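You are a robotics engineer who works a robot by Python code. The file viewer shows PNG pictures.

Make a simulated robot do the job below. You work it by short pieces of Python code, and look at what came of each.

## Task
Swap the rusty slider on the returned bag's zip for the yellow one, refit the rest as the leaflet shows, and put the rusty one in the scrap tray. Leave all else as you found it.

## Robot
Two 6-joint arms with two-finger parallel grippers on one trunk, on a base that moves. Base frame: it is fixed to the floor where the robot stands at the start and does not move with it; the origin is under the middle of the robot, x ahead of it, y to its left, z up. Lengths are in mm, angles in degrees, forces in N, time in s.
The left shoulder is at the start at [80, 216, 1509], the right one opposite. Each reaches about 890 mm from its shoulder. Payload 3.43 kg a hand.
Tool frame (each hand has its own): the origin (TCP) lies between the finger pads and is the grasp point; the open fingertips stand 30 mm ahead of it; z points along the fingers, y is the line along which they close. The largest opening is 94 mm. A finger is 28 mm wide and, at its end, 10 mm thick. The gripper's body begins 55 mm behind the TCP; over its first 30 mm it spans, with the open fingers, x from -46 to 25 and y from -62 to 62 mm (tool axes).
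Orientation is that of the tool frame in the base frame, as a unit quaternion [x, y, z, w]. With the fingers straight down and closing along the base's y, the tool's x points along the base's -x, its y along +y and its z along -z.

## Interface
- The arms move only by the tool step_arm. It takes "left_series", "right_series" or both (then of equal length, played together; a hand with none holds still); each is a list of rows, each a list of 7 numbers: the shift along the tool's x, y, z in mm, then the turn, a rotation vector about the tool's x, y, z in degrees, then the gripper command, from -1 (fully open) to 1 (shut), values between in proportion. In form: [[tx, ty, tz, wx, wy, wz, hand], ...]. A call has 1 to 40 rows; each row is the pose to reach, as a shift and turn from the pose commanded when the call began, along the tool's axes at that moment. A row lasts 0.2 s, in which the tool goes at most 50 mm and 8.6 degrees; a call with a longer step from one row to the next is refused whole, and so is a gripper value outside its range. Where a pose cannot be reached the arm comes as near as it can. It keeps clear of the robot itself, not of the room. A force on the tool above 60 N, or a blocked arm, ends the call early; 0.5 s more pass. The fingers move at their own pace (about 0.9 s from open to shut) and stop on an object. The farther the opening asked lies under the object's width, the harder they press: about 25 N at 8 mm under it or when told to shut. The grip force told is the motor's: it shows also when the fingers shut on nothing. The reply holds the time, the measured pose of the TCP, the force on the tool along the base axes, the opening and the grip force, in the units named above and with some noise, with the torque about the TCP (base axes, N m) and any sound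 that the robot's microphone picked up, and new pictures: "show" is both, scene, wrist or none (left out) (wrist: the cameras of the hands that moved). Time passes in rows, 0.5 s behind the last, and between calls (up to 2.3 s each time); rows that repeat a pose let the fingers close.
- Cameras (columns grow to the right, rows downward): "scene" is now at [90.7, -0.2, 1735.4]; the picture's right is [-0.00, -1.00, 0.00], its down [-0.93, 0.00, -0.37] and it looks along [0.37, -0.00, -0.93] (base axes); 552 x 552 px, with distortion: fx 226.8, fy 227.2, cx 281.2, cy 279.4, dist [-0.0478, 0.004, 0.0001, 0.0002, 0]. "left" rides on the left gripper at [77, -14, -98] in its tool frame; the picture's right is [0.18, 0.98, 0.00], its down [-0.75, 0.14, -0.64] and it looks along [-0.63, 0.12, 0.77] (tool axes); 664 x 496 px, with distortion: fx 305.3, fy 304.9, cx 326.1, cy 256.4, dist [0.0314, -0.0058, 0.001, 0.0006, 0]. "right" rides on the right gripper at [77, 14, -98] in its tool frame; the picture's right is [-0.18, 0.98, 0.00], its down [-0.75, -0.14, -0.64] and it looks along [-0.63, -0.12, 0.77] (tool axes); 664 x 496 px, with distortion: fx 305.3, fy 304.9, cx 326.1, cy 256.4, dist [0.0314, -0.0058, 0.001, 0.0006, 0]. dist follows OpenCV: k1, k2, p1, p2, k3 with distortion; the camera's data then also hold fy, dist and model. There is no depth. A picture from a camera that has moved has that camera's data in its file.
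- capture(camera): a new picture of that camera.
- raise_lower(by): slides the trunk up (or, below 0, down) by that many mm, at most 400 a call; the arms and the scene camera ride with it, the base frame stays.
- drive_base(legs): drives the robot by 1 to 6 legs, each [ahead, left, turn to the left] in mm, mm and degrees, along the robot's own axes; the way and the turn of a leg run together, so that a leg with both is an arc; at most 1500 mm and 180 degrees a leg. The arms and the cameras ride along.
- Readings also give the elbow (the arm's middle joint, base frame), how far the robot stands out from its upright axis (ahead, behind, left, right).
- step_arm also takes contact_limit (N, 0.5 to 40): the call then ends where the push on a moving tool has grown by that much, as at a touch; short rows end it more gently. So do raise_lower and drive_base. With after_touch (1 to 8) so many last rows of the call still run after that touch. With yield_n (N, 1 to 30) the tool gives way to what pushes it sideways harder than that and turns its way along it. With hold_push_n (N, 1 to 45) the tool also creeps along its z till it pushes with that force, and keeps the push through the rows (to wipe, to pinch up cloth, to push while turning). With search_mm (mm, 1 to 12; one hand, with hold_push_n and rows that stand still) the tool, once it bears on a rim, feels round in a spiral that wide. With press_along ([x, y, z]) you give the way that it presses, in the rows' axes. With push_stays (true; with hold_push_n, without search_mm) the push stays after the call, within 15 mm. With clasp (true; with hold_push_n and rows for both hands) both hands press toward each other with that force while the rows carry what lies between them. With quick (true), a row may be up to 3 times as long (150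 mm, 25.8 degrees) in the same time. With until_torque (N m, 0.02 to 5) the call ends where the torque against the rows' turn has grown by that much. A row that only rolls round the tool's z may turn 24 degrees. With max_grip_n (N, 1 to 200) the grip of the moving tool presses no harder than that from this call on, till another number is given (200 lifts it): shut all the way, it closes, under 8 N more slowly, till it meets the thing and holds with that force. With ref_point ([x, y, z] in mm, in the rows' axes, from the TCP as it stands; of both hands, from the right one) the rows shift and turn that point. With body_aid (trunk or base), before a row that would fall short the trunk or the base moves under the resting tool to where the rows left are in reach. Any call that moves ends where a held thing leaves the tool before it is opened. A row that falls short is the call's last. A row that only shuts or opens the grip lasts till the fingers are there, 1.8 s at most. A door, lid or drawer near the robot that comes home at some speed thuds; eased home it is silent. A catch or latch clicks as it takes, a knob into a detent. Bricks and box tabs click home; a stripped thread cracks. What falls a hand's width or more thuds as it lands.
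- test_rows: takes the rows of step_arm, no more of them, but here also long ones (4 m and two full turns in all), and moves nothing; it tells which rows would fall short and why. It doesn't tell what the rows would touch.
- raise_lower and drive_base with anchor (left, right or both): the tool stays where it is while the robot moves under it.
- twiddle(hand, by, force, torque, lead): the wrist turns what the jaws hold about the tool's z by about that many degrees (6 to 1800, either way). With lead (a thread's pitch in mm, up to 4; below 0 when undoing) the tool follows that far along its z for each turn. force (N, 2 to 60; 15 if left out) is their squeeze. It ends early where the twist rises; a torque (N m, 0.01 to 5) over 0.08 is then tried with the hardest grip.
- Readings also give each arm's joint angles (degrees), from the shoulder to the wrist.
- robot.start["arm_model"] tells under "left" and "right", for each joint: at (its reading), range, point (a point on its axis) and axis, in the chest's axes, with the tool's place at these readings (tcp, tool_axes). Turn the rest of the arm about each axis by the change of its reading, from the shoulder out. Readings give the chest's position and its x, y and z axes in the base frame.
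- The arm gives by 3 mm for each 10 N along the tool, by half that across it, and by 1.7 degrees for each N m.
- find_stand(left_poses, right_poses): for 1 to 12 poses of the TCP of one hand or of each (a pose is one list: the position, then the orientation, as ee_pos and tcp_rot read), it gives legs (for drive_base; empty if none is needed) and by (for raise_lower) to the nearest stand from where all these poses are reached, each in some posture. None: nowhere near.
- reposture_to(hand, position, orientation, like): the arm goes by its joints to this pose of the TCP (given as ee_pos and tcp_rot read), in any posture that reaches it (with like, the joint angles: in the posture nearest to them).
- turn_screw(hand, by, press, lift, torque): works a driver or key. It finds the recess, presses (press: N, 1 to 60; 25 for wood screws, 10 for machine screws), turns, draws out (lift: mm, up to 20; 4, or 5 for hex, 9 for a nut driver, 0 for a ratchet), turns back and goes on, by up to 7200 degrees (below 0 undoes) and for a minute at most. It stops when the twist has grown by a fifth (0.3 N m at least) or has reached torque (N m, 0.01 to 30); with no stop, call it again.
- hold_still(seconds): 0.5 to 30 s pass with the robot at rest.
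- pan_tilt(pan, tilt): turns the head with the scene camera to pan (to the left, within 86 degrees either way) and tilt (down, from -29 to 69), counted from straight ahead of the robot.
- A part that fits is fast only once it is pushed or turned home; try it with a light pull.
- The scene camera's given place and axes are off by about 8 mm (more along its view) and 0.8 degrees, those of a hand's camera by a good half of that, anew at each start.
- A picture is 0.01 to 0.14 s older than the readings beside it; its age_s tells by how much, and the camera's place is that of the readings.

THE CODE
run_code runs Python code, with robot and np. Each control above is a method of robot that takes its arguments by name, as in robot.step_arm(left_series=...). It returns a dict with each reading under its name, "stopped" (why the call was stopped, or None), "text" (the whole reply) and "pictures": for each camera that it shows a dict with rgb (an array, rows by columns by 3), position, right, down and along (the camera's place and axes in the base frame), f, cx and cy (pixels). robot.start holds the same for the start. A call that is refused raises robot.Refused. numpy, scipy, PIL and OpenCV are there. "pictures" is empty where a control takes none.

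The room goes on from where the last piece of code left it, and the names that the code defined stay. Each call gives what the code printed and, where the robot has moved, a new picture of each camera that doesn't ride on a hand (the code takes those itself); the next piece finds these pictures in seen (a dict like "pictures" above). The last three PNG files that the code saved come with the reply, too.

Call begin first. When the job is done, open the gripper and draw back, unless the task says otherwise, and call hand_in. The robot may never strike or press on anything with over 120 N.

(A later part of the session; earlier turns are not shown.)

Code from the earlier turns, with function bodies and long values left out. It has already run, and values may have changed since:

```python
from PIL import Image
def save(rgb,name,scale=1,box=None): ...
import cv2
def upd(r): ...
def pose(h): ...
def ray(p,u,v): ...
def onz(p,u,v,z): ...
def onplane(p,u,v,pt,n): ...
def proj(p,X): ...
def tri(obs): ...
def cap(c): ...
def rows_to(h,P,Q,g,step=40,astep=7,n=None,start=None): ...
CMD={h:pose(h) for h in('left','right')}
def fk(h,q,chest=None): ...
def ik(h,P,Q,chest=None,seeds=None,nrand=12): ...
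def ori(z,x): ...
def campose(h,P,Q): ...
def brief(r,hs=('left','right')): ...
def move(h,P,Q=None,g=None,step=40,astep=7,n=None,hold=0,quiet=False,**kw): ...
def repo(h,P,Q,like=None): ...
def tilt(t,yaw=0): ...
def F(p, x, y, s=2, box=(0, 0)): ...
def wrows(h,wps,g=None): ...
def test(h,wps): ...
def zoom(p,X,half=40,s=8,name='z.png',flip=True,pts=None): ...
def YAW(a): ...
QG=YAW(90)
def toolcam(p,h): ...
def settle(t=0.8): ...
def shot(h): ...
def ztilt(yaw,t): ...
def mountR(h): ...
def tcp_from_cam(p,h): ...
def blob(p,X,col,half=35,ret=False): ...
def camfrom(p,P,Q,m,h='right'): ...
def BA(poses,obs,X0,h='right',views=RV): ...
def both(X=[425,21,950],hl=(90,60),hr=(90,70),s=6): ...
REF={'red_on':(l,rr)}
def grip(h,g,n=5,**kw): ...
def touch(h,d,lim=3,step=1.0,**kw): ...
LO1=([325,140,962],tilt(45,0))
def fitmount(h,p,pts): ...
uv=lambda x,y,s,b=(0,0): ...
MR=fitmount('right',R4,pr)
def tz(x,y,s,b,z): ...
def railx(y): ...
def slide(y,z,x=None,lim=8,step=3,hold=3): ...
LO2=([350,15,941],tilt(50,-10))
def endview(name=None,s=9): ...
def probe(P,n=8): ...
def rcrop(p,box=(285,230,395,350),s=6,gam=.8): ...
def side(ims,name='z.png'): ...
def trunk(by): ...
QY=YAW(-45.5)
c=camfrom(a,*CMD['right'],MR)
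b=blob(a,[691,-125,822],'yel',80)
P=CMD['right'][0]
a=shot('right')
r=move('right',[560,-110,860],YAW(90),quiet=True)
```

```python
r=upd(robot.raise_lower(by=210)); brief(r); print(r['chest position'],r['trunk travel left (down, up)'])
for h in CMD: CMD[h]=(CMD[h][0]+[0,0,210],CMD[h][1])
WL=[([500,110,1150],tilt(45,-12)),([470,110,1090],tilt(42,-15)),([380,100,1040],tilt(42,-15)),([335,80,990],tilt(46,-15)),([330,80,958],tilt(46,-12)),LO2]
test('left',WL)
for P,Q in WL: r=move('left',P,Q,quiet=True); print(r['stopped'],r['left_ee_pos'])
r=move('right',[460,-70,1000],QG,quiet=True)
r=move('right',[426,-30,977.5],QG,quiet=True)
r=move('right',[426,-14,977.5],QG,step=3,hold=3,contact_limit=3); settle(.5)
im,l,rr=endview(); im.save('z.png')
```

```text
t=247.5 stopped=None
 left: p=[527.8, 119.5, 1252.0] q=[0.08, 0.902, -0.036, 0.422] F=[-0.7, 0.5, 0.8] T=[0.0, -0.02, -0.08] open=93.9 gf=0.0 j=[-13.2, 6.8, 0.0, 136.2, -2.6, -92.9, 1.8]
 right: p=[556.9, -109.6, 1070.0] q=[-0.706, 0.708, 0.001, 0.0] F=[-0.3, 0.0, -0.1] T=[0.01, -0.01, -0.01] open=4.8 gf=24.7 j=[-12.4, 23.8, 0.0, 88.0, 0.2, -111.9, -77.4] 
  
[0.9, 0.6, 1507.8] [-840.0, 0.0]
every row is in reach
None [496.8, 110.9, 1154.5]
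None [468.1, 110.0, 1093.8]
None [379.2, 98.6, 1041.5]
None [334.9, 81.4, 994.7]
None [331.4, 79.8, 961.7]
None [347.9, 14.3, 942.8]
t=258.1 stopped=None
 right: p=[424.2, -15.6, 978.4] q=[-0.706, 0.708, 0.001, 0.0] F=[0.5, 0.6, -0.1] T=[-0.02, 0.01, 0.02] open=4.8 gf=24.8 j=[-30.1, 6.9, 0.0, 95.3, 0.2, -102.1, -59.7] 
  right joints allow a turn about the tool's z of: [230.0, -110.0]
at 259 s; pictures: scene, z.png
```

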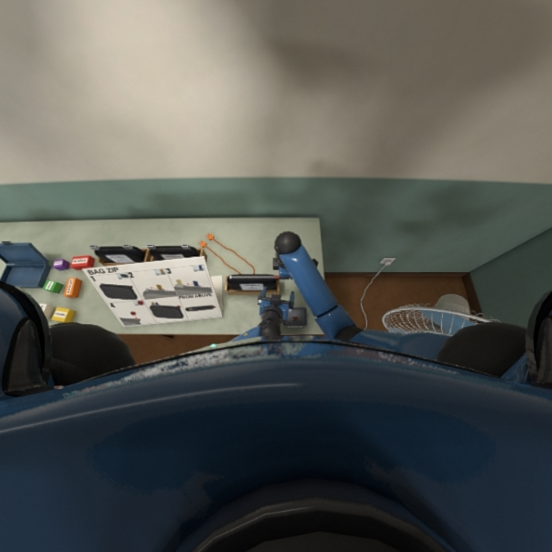

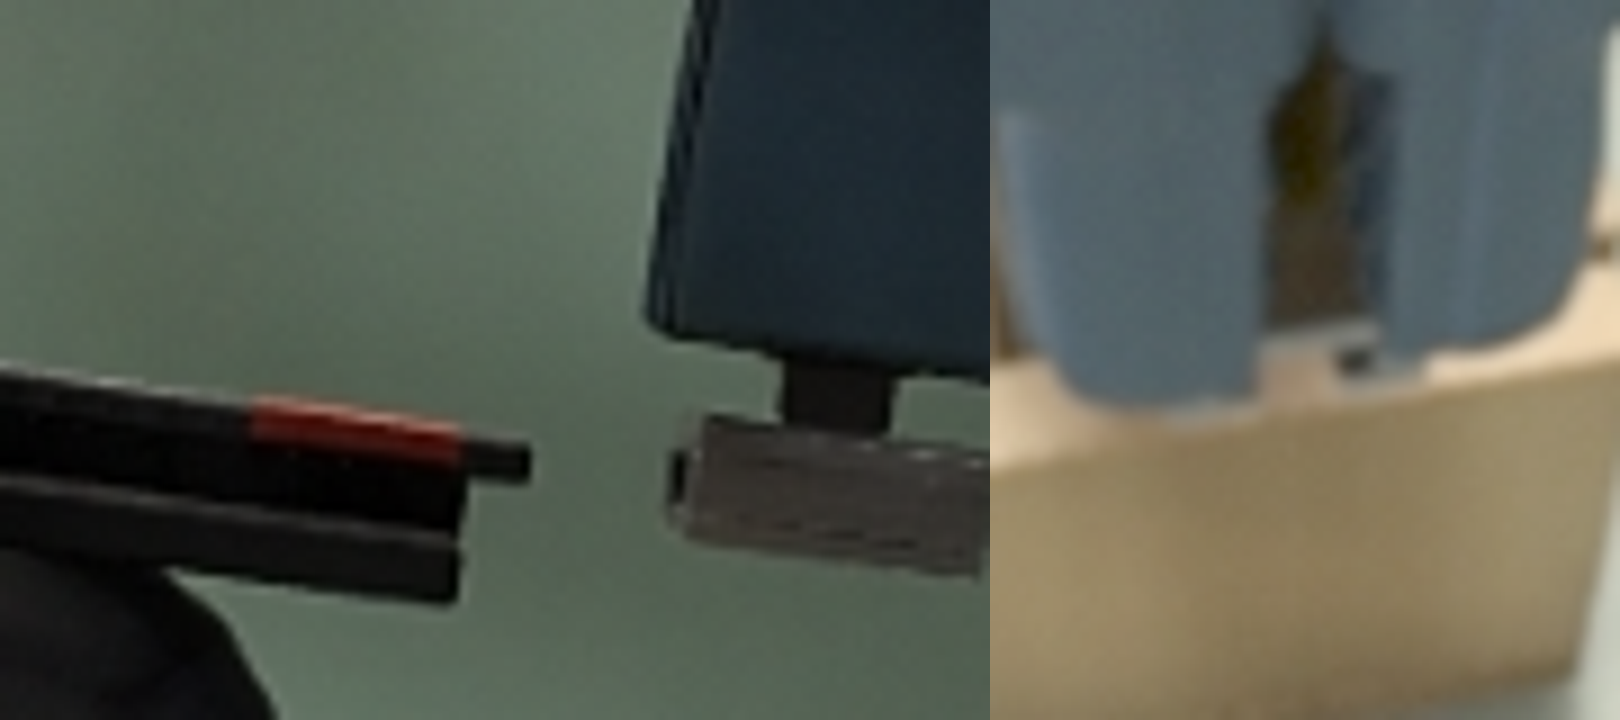

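```python
from scipy import ndimage as ndi
ANG=7.3; UP=8; MM=1.68*UP   # px per mm in the straightened picture
def straight(l,ctr=(345,243),size=(130,70)):
    img=np.ascontiguousarray(l['rgb'][::-1,::-1]).astype(np.float32)
    a=np.radians(ANG); W,H=size[0]*UP,size[1]*UP
    xs,ys=np.meshgrid((np.arange(W)-W/2)/UP,(np.arange(H)-H/2)/UP)
    mx=(ctr[0]+xs*np.cos(a)-ys*np.sin(a)).astype(np.float32); my=(ctr[1]+xs*np.sin(a)+ys*np.cos(a)).astype(np.float32)
    return cv2.remap(img,mx,my,cv2.INTER_CUBIC)
def edge(prof,lo,hi,sign):
    d=ndi.gaussian_filter1d(prof,4,order=1)*sign; lo=max(1,int(lo));hi=int(hi); k=lo+np.argmax(d[lo:hi]); return k
def lmeas(l,show=None):
    s=straight(l); g=s[...,1]-0.5*s[...,0]
    red=(s[...,0]-s[...,1]>22)
    ys,xs=np.nonzero(red[:,:s.shape[1]//2+60]); ry=np.median(ys); rx=np.percentile(xs,99)
    G_=s[...,1]
    tipx=edge(G_[int(ry)-8:int(ry)+8].mean(0),rx+20,rx+100,+1)
    pr=G_[:,tipx-45:tipx-15].mean(1); rt=edge(pr,ry-45,ry,-1); rb=edge(pr,ry,ry+45,+1)
    # slider: front edge below the rail head, bottom edge along its length
    fx=edge(g[int(ry)+25:int(ry)+35].mean(0),tipx-30,tipx+330,-1)
    cols=np.arange(fx+50,min(fx+250,s.shape[1]-20),20)
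    bs=np.array([edge(g[:,c-10:c+10].mean(1),ry+10,ry+120,+1) for c in cols]); k=np.polyfit(cols-(fx+20),bs,1)
    tp=edge(g[:,fx+35:fx+75].mean(1),ry-100,ry-10,-1)
    out=dict(gap=(fx-tipx)/MM,bottom=(k[1]-(rt+rb)/2)/MM,top=(tp-(rt+rb)/2)/MM,slope=np.degrees(k[0]),rail=(rb-rt)/MM)
    if show is not None:
        v=np.clip(255*(np.clip(s,0,255)/255)**.7,0,255).astype(np.uint8).copy()
        for y in(rt,rb): cv2.line(v,(tipx-60,int(y)),(fx+40,int(y)),(255,255,0),1)
        for c,y in zip(cols,bs): cv2.circle(v,(int(c),int(y)),2,(255,0,0),-1)
        cv2.line(v,(fx+35,int(tp)),(fx+75,int(tp)),(255,0,0),1); cv2.line(v,(fx,int(ry)),(fx,int(ry)+60),(0,255,255),1)
        show.append(Image.fromarray(v).crop((250,120,1040,440)))
    return {k:round(float(x),2) for k,x in out.items()}
def match(ref,img,c,h=9,srch=22):
    A=cv2.resize(np.ascontiguousarray(ref['rgb'][::-1,::-1][c[1]-h:c[1]+h+1,c[0]-h:c[0]+h+1]),None,fx=6,fy=6,interpolation=cv2.INTER_CUBIC).astype(np.float32)
    H=h+srch
    B=cv2.resize(np.ascontiguousarray(img['rgb'][::-1,::-1][c[1]-H:c[1]+H+1,c[0]-H:c[0]+H+1]),None,fx=6,fy=6,interpolation=cv2.INTER_CUBIC).astype(np.float32)
    m=cv2.matchTemplate(B,A,cv2.TM_CCOEFF_NORMED); _,mx,_,loc=cv2.minMaxLoc(m)
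    return np.array(c)+np.array(loc)/6-srch,mx
def rmeas(r,ref='blue-6'):
    ref=REF[ref][1]; out=[]
    for c in [(295,330),(377,318)]:
        p,q=match(ref,r,c); out.append(tz(p[0],p[1],1,(0,0),107.5)-tz(c[0],c[1],1,(0,0),107.5))
    o=np.mean(out,0); return dict(dx=round(o[1],2),dy=round(o[0],2),spread=round(out[0][1]-out[1][1],2))   # hand's base-x / base-y offset from reference
sh=[]
for n in ('blue-6','blue-12'): print(n,lmeas(REF[n][0],sh))
for n in ('blue3','blue-2','blue-6','blue-12','rust-6'): print(n,rmeas(REF[n][1]))
print('now',lmeas(l,sh),rmeas(rr))
def stack(ims,name='z.png'):
    im=Image.new('RGB',(max(a.width for a in ims),sum(a.height for a in ims))); y=0
    for a in ims: im.paste(a,(0,y)); y+=a.height
    im.save(name)
stack(sh)
```

```text
blue-6 {'gap': 1.93, 'bottom': 3.38, 'top': -5.39, 'slope': -0.56, 'rail': 2.9}
blue-12 {'gap': 7.14, 'bottom': 3.37, 'top': -5.17, 'slope': -0.23, 'rail': 2.9}
blue3 {'dx': np.float64(0.09), 'dy': np.float64(8.13), 'spread': np.float64(-0.02)}
blue-2 {'dx': np.float64(0.45), 'dy': np.float64(4.1), 'spread': np.float64(-0.14)}
blue-6 {'dx': np.float64(0.0), 'dy': np.float64(0.0), 'spread': np.float64(0.0)}
blue-12 {'dx': np.float64(0.2), 'dy': np.float64(-6.59), 'spread': np.float64(-0.02)}
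rust-6 {'dx': np.float64(-0.88), 'dy': np.float64(-0.96), 'spread': np.float64(-0.24)}
now {'gap': 9.15, 'bottom': 3.75, 'top': -5.02, 'slope': -0.63, 'rail': 2.6} {'dx': np.float64(-1.79), 'dy': np.float64(-9.3), 'spread': np.float64(0.43)}
at 259 s; pictures: z.png
```

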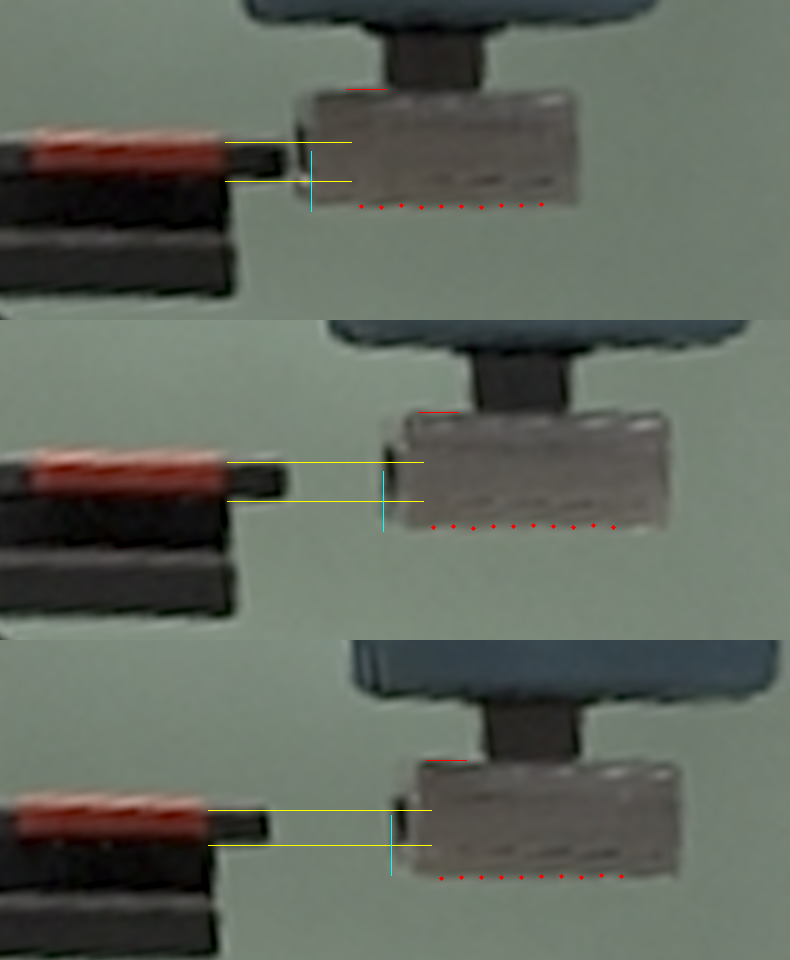

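```python
def meas(sh=None):
    l=shot('left'); r=shot('right'); a=lmeas(l,sh); b=rmeas(r); a.update({k:float(v) for k,v in b.items()}); return a
def step(d,lim=3,hold=3):
    P=CMD['right'][0]+np.array(d,float); return slide(P[1],P[2],x=P[0],lim=lim,step=1,hold=hold)
def align(tx=-0.3,tmid=-0.3,n=6):
    for i in range(n):
        m=meas(); ex=tx-m['dx']; ez=(m['bottom']+m['top'])/2-tmid; print(m,'err',round(ex,2),round(ez,2))
        if abs(ex)<.3 and abs(ez)<.25: return True
        step([np.clip(ex,-1.5,1.5) if abs(ex)>.2 else 0,0,np.clip(ez,-1.5,1.5) if abs(ez)>.15 else 0])
    return False
step([1.5,6,-0.3])
ok=align(); sh=[]; print(ok,meas(sh)); stack(sh)
```

```text
[427.5  -8.  977.2] read [424.3, -9.1, 976.3] F [-0.4, -0.6, -0.7] T [-0.01, 0.0, -0.01] 4.8 None []
{'gap': 2.46, 'bottom': 5.15, 'top': -3.61, 'slope': -0.35, 'rail': 2.75, 'dx': -1.15, 'dy': -3.32, 'spread': 0.54} err 0.85 1.07
[428.35  -8.   978.27] read [426.0, -8.2, 978.7] F [1.1, 0.2, -0.6] T [-0.02, 0.04, -0.03] 4.8 None []
{'gap': 3.27, 'bottom': 2.9, 'top': -5.62, 'slope': 0.33, 'rail': 2.75, 'dx': 0.75, 'dy': -2.4, 'spread': -0.08} err -1.05 -1.06
[427.3   -8.   977.21] read [426.0, -6.9, 977.6] F [-0.8, -0.4, -0.4] T [-0.01, 0.02, 0.02] 4.8 None []
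{'gap': 2.31, 'bottom': 4.57, 'top': -4.2, 'slope': -0.35, 'rail': 2.75, 'dx': -0.6, 'dy': -2.97, 'spread': 0.42} err 0.3 0.49
[427.6  -8.  977.7] read [423.7, -7.4, 978.2] F [-0.4, 0.0, 0.3] T [0.0, 0.02, -0.02] 4.8 None []
{'gap': 2.38, 'bottom': 4.83, 'top': -3.83, 'slope': -0.05, 'rail': 2.75, 'dx': -1.45, 'dy': -3.01, 'spread': 0.5} err 1.15 0.8
[428.75  -8.   978.5 ] read [426.6, -6.8, 979.7] F [-0.6, 0.2, 1.1] T [0.03, -0.03, 0.0] 4.8 None []
{'gap': 2.6, 'bottom': 2.53, 'top': -5.99, 'slope': 0.03, 'rail': 2.75, 'dx': 0.13, 'dy': -2.22, 'spread': -0.21} err -0.43 -1.43
[428.32  -8.   977.07] read [425.6, -8.9, 976.8] F [0.0, 0.2, -0.3] T [-0.01, -0.01, 0.02] 4.8 None []
{'gap': 2.31, 'bottom': 3.59, 'top': -4.95, 'slope': 0.64, 'rail': 2.75, 'dx': -0.19, 'dy': -2.67, 'spread': 0.11} err -0.11 -0.38
[428.32  -8.   976.69] read [426.8, -7.3, 977.5] F [-0.1, 0.0, -0.3] T [0.0, 0.01, -0.01] 4.8 None []
False {'gap': 2.31, 'bottom': 4.94, 'top': -3.68, 'slope': -0.09, 'rail': 2.75, 'dx': -0.1, 'dy': -3.13, 'spread': 0.56}
at 268 s; pictures: scene, z.png
```

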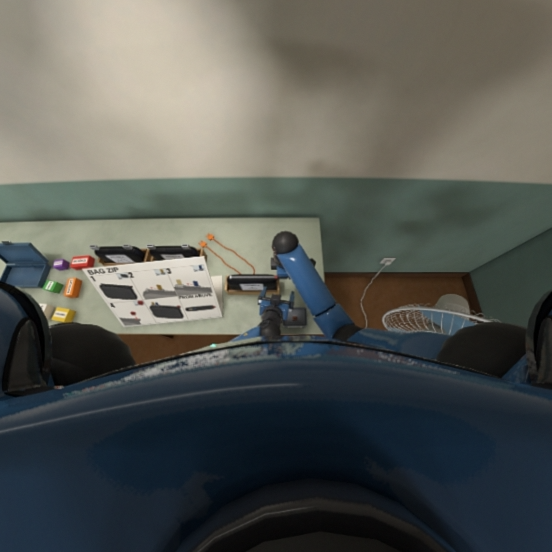

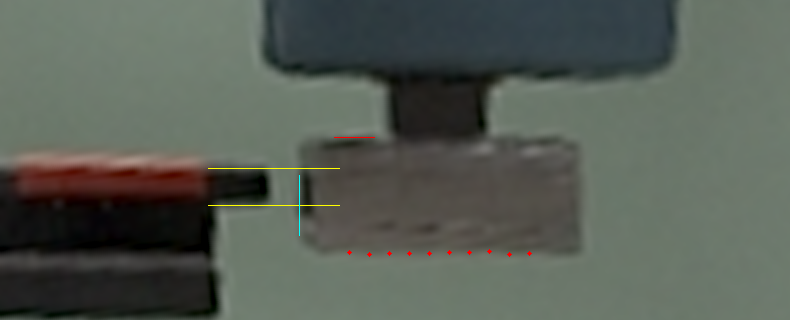

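```python
def ms():
    m=meas(); return dict(gap=m['gap'],mid=round((m['bottom']+m['top'])/2,2),slope=m['slope'],dx=m['dx'],dy=m['dy'])
for i in range(3): settle(.6); print(ms())
r=probe([428.1,-7.3,977.5],3); print(ms())
for i in range(3): settle(.6); print(ms())
```

```text
{'gap': 2.31, 'mid': 0.64, 'slope': -0.09, 'dx': -0.16, 'dy': -3.18}
{'gap': 2.31, 'mid': 0.62, 'slope': -0.05, 'dx': -0.11, 'dy': -3.19}
{'gap': 2.31, 'mid': 0.62, 'slope': -0.09, 'dx': -0.16, 'dy': -3.18}
{'gap': 1.34, 'mid': -0.05, 'slope': 0.09, 'dx': 0.01, 'dy': -1.83}
{'gap': 1.26, 'mid': -0.02, 'slope': -0.28, 'dx': 0.01, 'dy': -1.83}
{'gap': 1.34, 'mid': -0.04, 'slope': -0.07, 'dx': 0.01, 'dy': -1.83}
{'gap': 1.34, 'mid': -0.04, 'slope': -0.07, 'dx': 0.01, 'dy': -1.83}
at 272 s; pictures: scene
```

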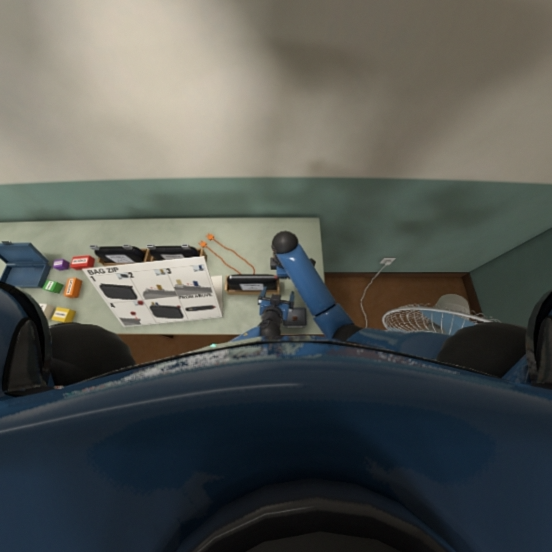

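```python
r=step([0,5,0],lim=3)
im,l,rr=endview(); im.save('z.png'); print(rmeas(rr))
```

```text
[428.1  -2.3 977.5] read [425.9, -3.4, 978.0] F [0.4, 1.3, -0.4] T [-0.02, 0.02, -0.01] 4.8 None []
{'dx': np.float64(-0.28), 'dy': np.float64(2.03), 'spread': np.float64(0.27)}
at 274 s; pictures: scene, z.png
```

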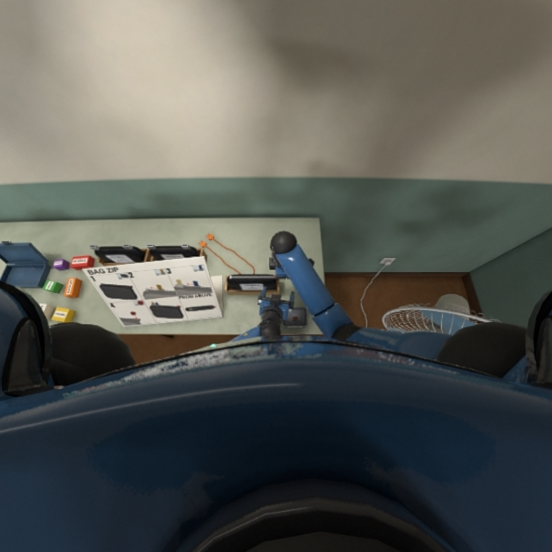

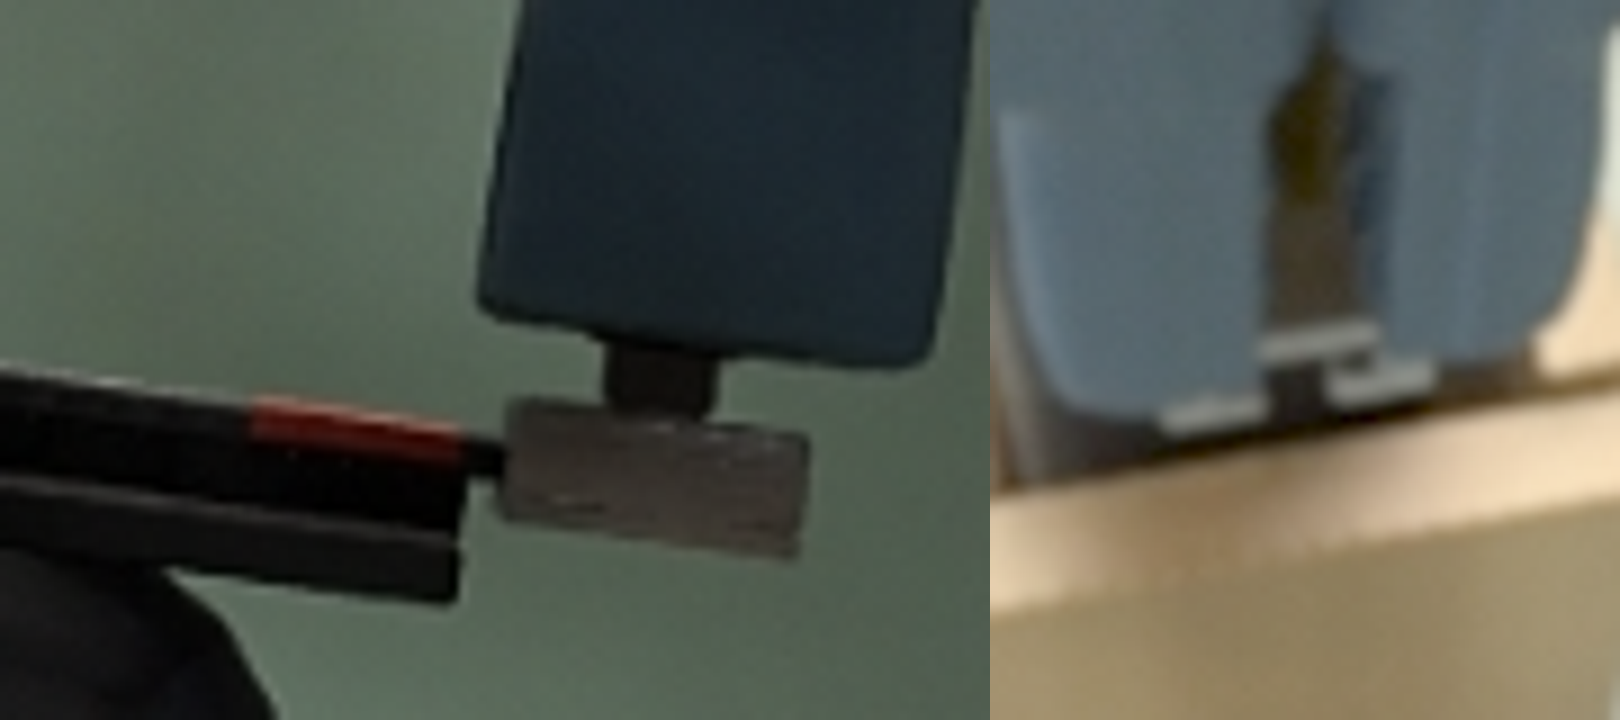

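```python
for d in (6,10,14):
    r=step([-0.1,d,0],lim=4)
    if r['stopped']: break
im,l,rr=endview(); im.save('z.png')
```

```text
[428.    3.7 977.5] read [425.3, 2.1, 976.7] F [0.1, 0.1, 0.6] T [0.01, 0.03, -0.02] 4.8 None []
[427.9  13.7 977.5] read [424.7, 11.1, 976.7] F [1.0, 0.3, 0.2] T [0.04, 0.02, -0.01] 4.8 None []
[427.8  27.7 977.5] read [426.5, 27.7, 978.2] F [0.5, -0.4, 0.4] T [-0.02, 0.0, 0.04] 4.8 None []
at 283 s; pictures: scene, z.png
```

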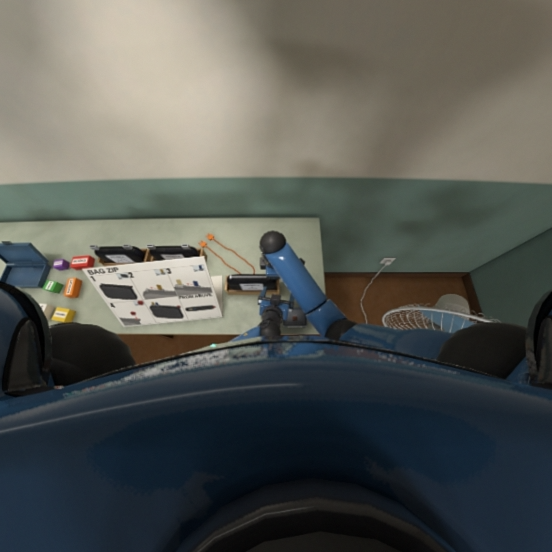

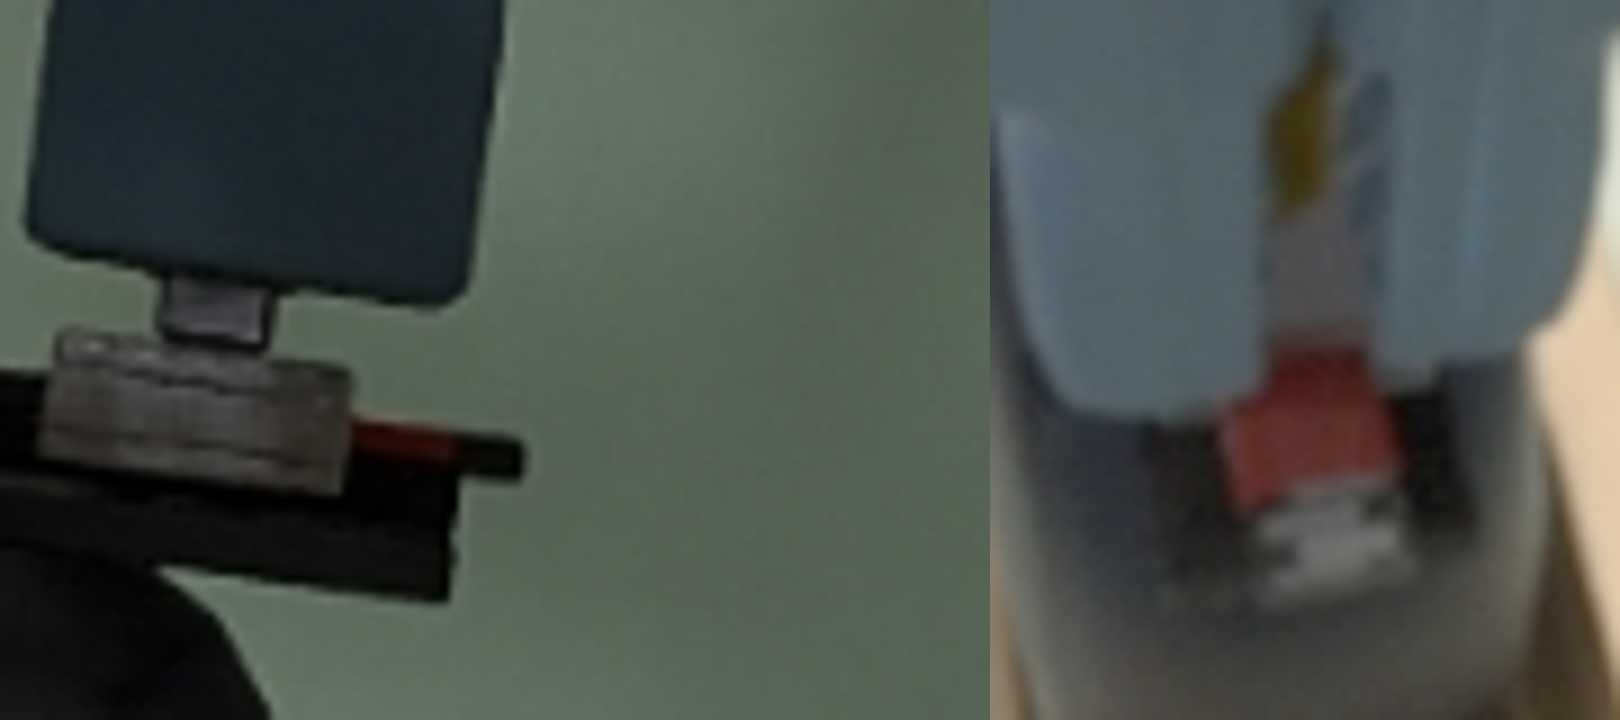

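```python
r=move('left',[330,80,958],tilt(46,-12),quiet=True)
r=move('left',*LO1,quiet=True)
for y in (60,100,140,172):
    r=slide(y,977.5,x=427.6-(y-28)*0.003,lim=6)
    if r['stopped'] or np.linalg.norm(r['right_force'])>6: break
l,rr=both([425,178,955],(80,55),(70,70),7)
```

```text
[427.5  60.  977.5] read [426.4, 59.2, 977.7] F [-0.6, -0.1, -1.4] T [0.02, -0.02, 0.0] 4.8 None []
[427.38 100.   977.5 ] read [425.8, 99.3, 979.1] F [0.5, 0.6, -1.7] T [0.0, -0.03, 0.01] 4.8 None []
[427.26 140.   977.5 ] read [424.7, 139.5, 979.9] F [0.6, 1.1, 0.6] T [0.01, -0.03, 0.02] 4.8 None []
[427.17 172.   977.5 ] read [424.5, 171.9, 977.1] F [-0.8, 0.5, -0.1] T [-0.01, -0.04, 0.01] 4.8 None []
l.png box (222, 179) scale 7
r.png box (269, 195) scale 7
at 298 s; pictures: scene, l.png, r.png
```

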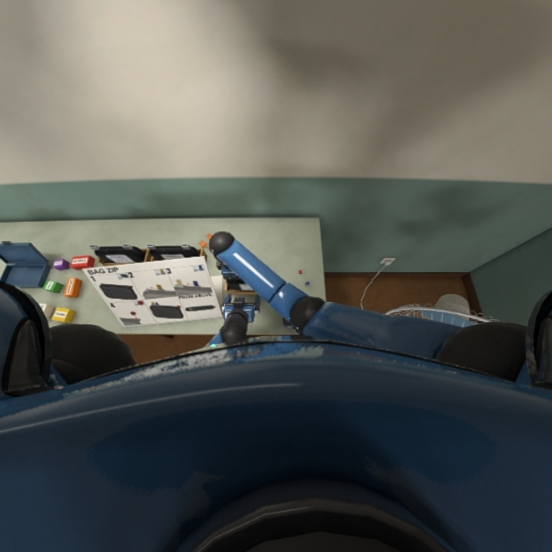

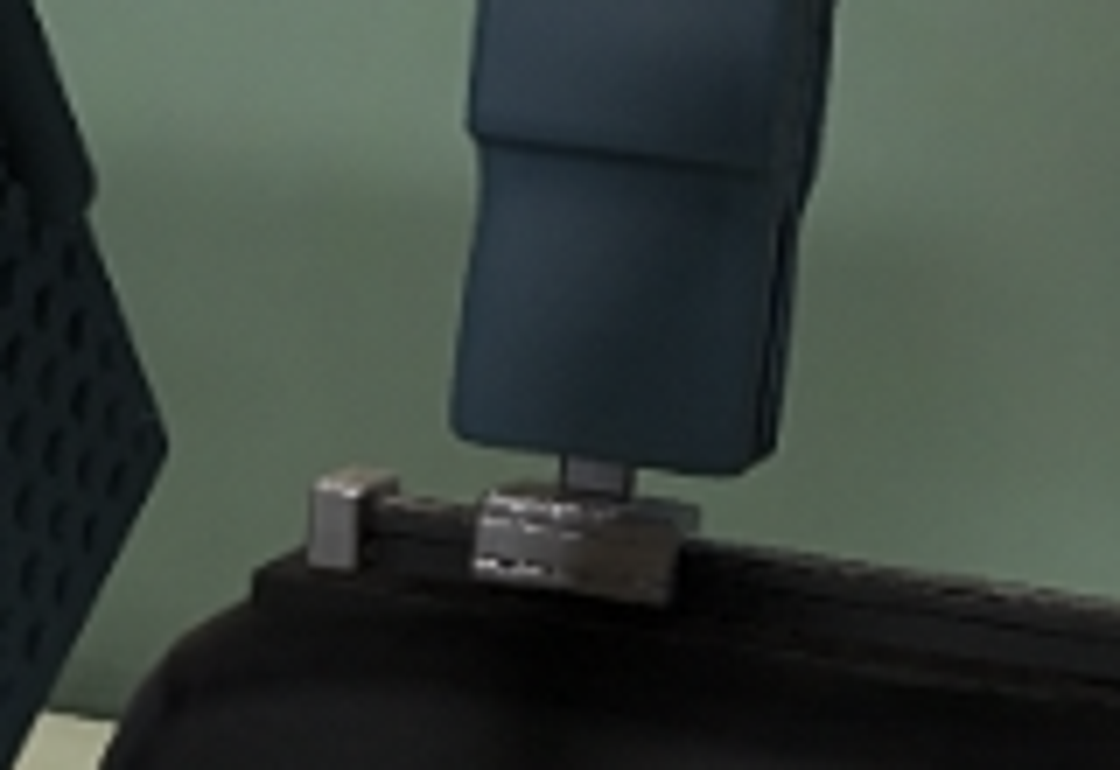

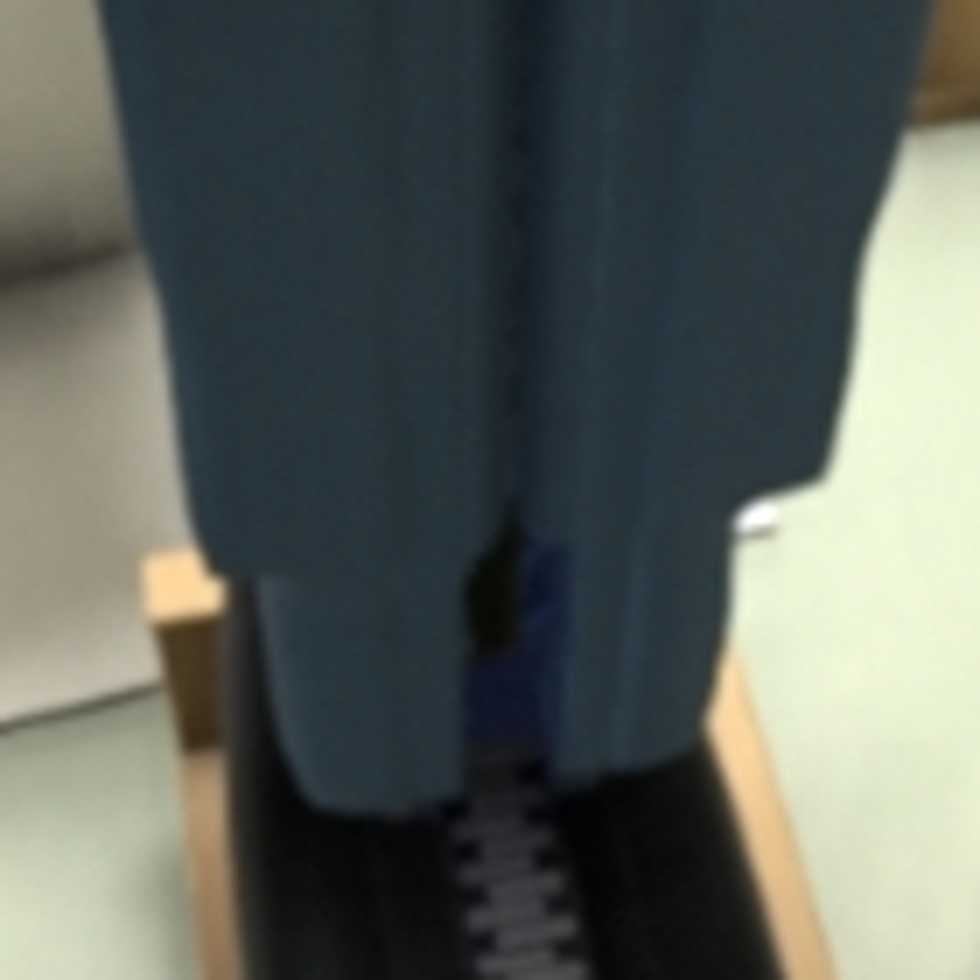

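```python
r=step([0,11,0],lim=2.5)
l=shot('left'); zoom(l,[425,185,950],(50,35),11,'l.png')
```

```text
[427.17 171.7  977.5 ] read [424.8, 171.9, 977.1] F [0.2, 0.3, 1.5] T [0.01, -0.02, 0.0] 4.8 stopped in row 2 (right hand): the force on the tool changed by as much as was asked; the commanded pose now lies on the row's line, as far along as the tool got []
l.png box (243, 205) scale 11
at 299 s; pictures: scene, l.png
```

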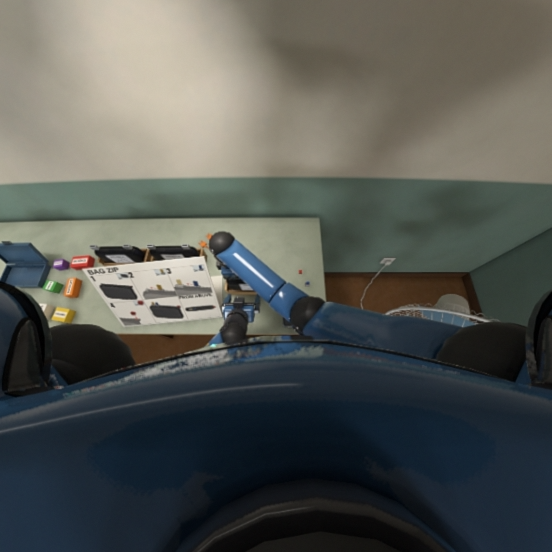

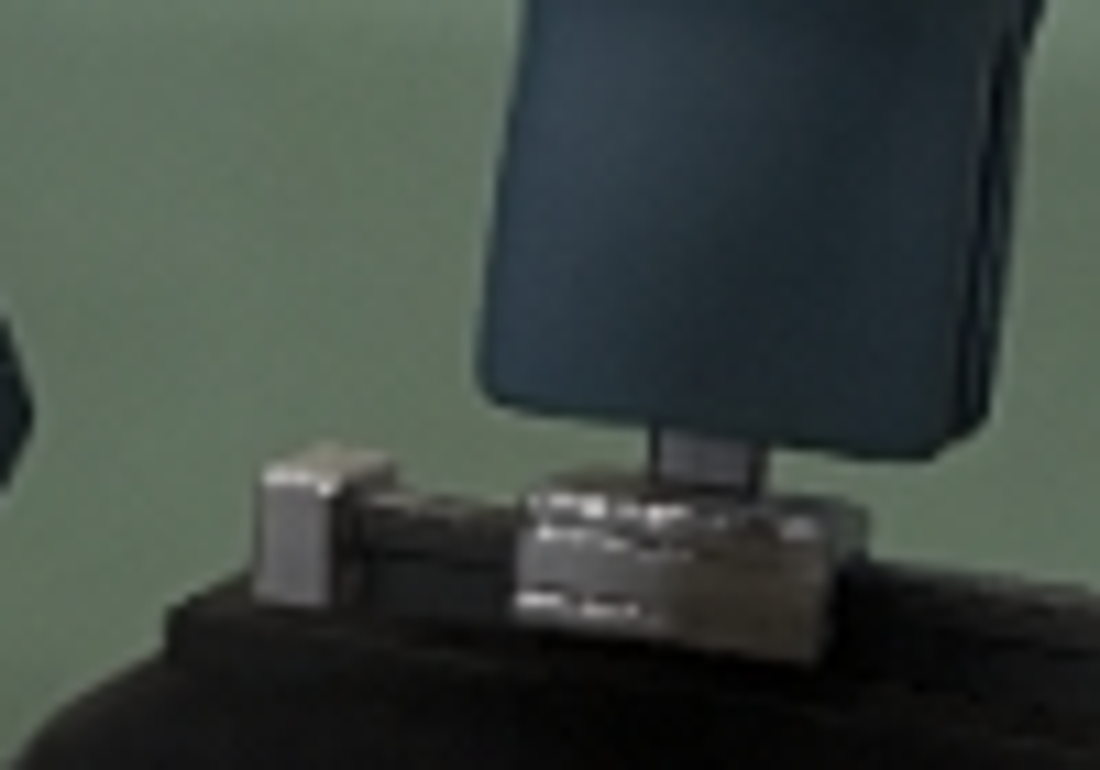

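```python
CMD['right']=(np.array([427.17,172.2,977.5]),QG)
r=step([0,11,0.4],lim=5)
l=shot('left'); zoom(l,[425,185,950],(50,35),11,'l.png')
```

```text
[427.17 183.2  977.9 ] read [423.4, 181.5, 978.1] F [0.4, -0.9, 1.0] T [0.0, 0.0, -0.02] 4.8 None []
l.png box (243, 205) scale 11
at 302 s; pictures: scene, l.png
```

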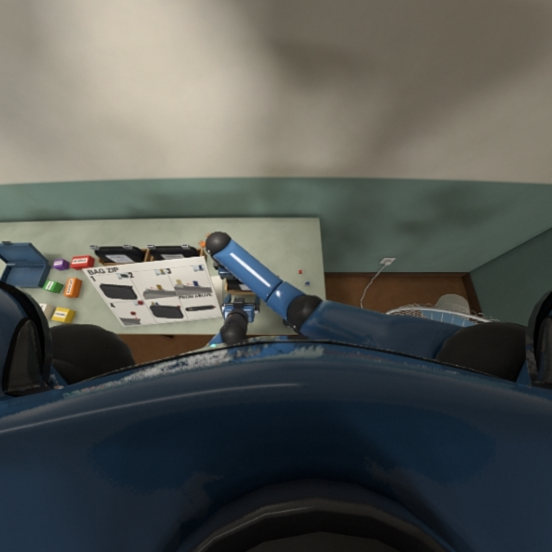

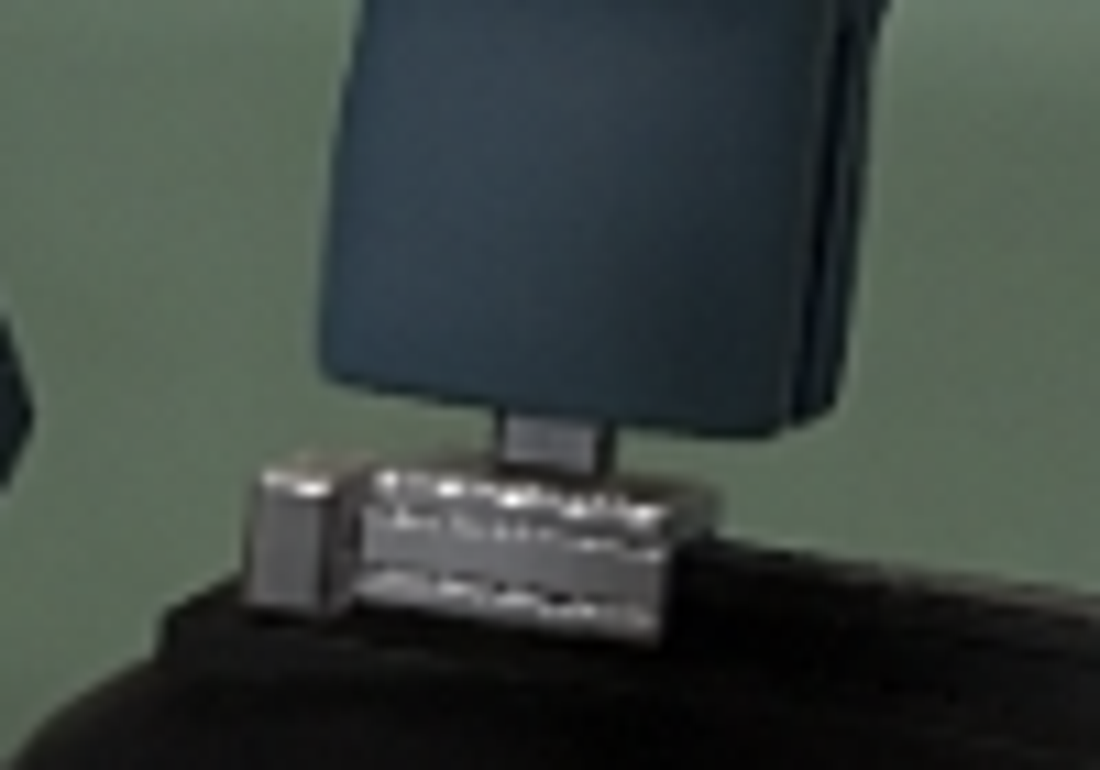

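```python
r=step([0,2.0,0],lim=4)
l=shot('left'); a=zoom(l,[425,185,950],(40,35),10,None)[0]
r=grip('right',0.55,4)
P=CMD['right'][0]; YEL_END=P.copy()
r=move('right',[P[0],P[1],1015],QG,step=10,hold=2,quiet=True)
l=shot('left'); b=zoom(l,[425,185,950],(40,35),10,None)[0]; side([a,b])
```

```text
[427.17 185.2  977.9 ] read [424.9, 182.5, 978.5] F [-0.4, -0.5, -1.3] T [0.01, 0.01, -0.02] 4.8 None []
t=304.7 stopped=None
 right: p=[425.0, 182.6, 978.2] q=[-0.706, 0.708, 0.001, 0.0] F=[-0.2, 0.5, -0.6] T=[-0.02, 0.02, 0.0] open=20.7 gf=0.0 j=[-49.1, 29.0, 0.0, 63.0, 0.2, -92.0, -40.8] 
  right joints allow a turn about the tool's z of: [210.0, -130.0]
at 306 s; pictures: scene, z.png
```

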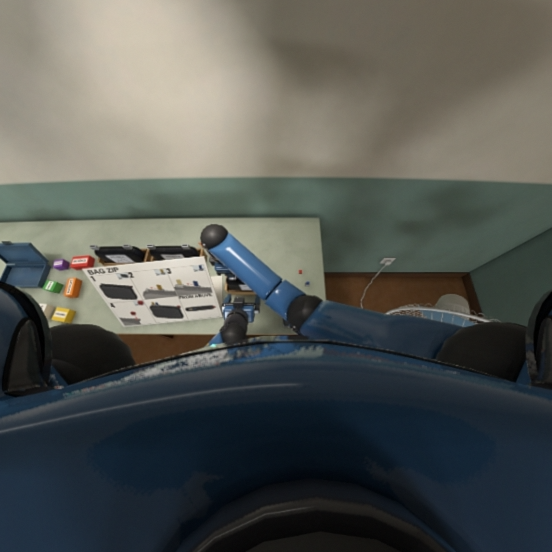

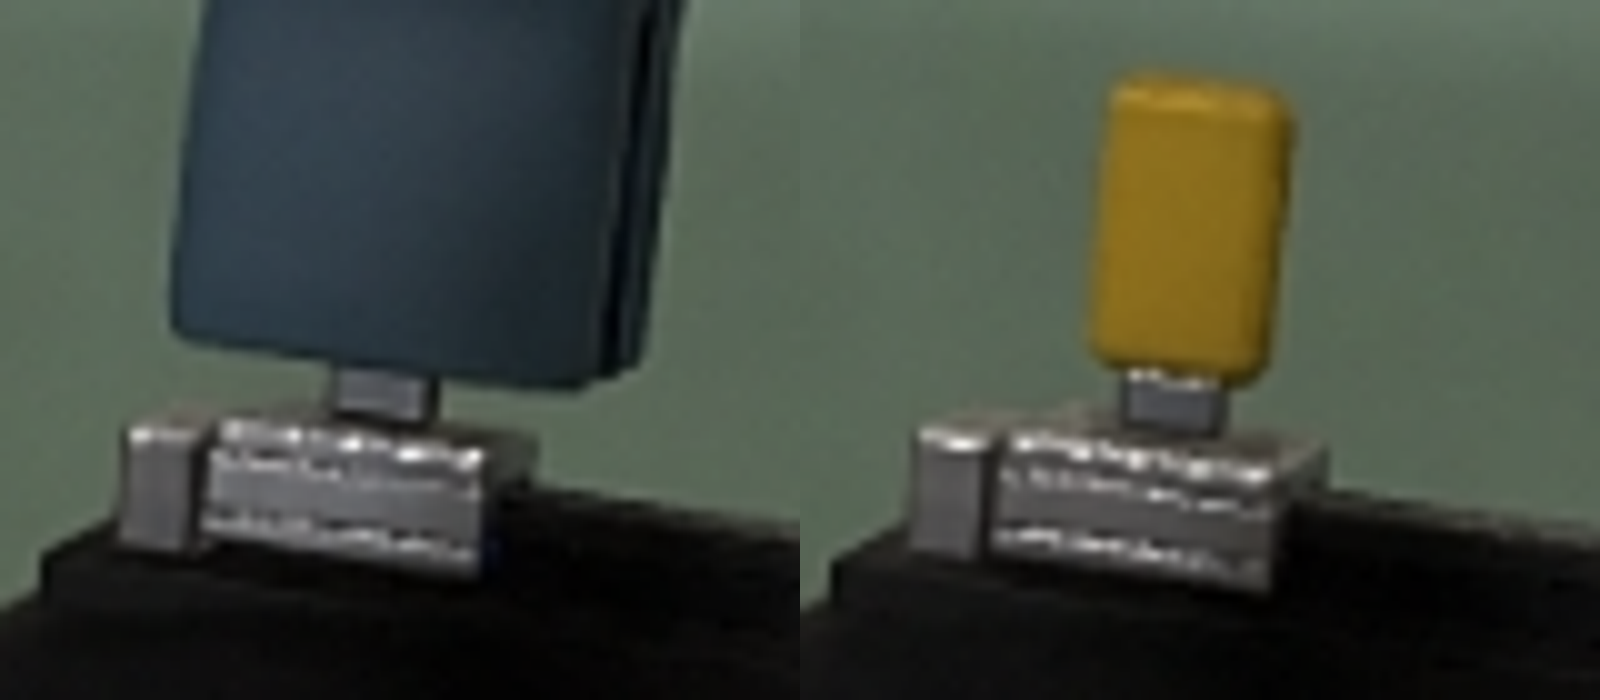

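```python
r=move('right',[427,60,1020],QG,quiet=True)
r=move('right',[447,-115,1000],QG,quiet=True)
r=move('right',[447,-115,915],QG,hold=2,quiet=True)
a0=shot('right'); save(a0['rgb'][::-1,::-1],'r.png',1.5)
r=move('right',[447,-115,877.5],QG,hold=3,contact_limit=4)
a=shot('right'); side([rcrop(a,(275,230,405,370)),rcrop(REF['blue_table_35'],(275,230,405,370))])
```

```text
t=312.4 stopped=None
 right: p=[444.1, -115.0, 874.6] q=[-0.706, 0.708, 0.001, 0.0] F=[-0.9, -0.2, 0.2] T=[0.01, 0.04, 0.01] open=20.7 gf=0.1 j=[-15.4, 4.9, 0.0, 78.8, 0.1, -83.8, -74.6] 
  right joints allow a turn about the tool's z of: [240.0, -90.0]
at 312 s; pictures: scene, r.png, z.png
```

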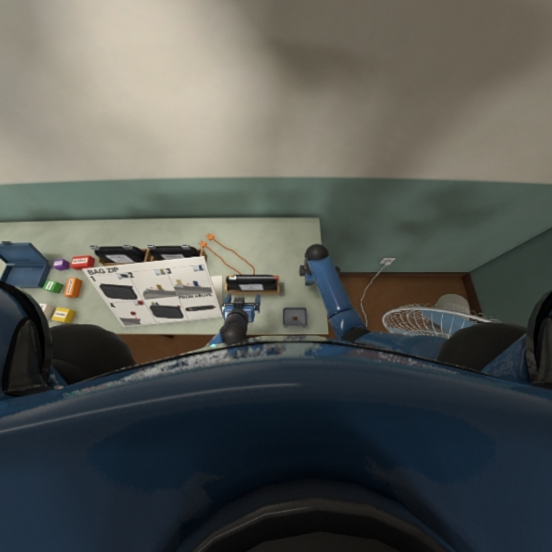

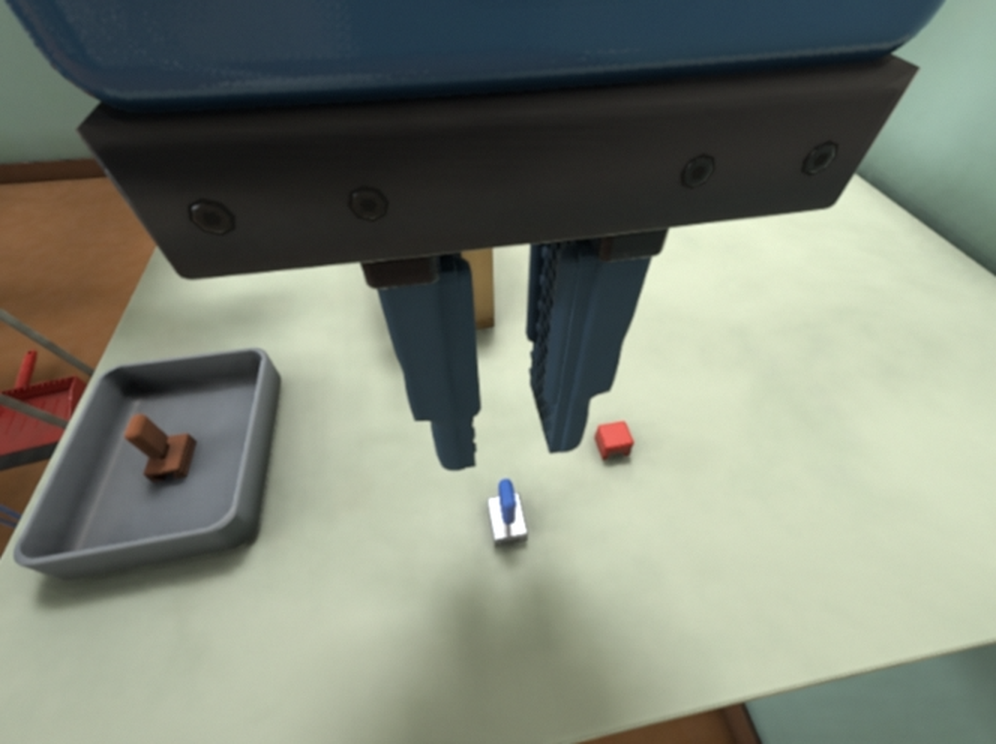

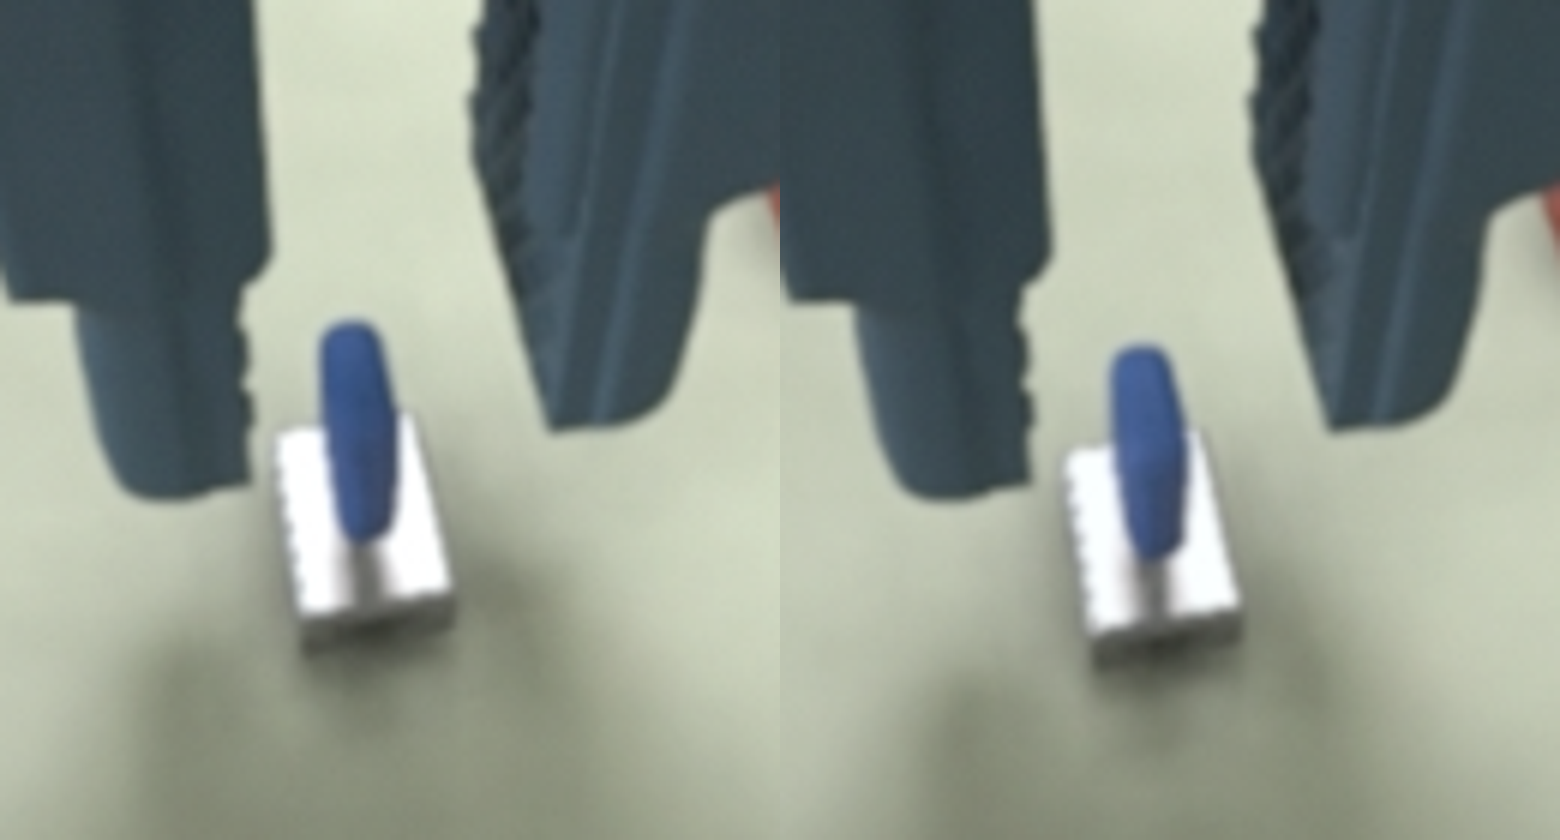

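```python
r=move('right',[446.3,-115,844.5],QG,hold=3,contact_limit=4)
a=shot('right'); side([rcrop(a),rcrop(REF['blue_table_open'])])
```

```text
t=314.5 stopped=None
 right: p=[444.3, -115.3, 842.6] q=[-0.706, 0.708, 0.001, 0.0] F=[-0.1, 0.2, 0.1] T=[0.02, -0.02, 0.0] open=20.7 gf=0.0 j=[-15.4, 6.1, 0.0, 71.8, 0.1, -78.0, -74.6] 
  right joints allow a turn about the tool's z of: [240.0, -90.0]
at 315 s; pictures: scene, z.png
```

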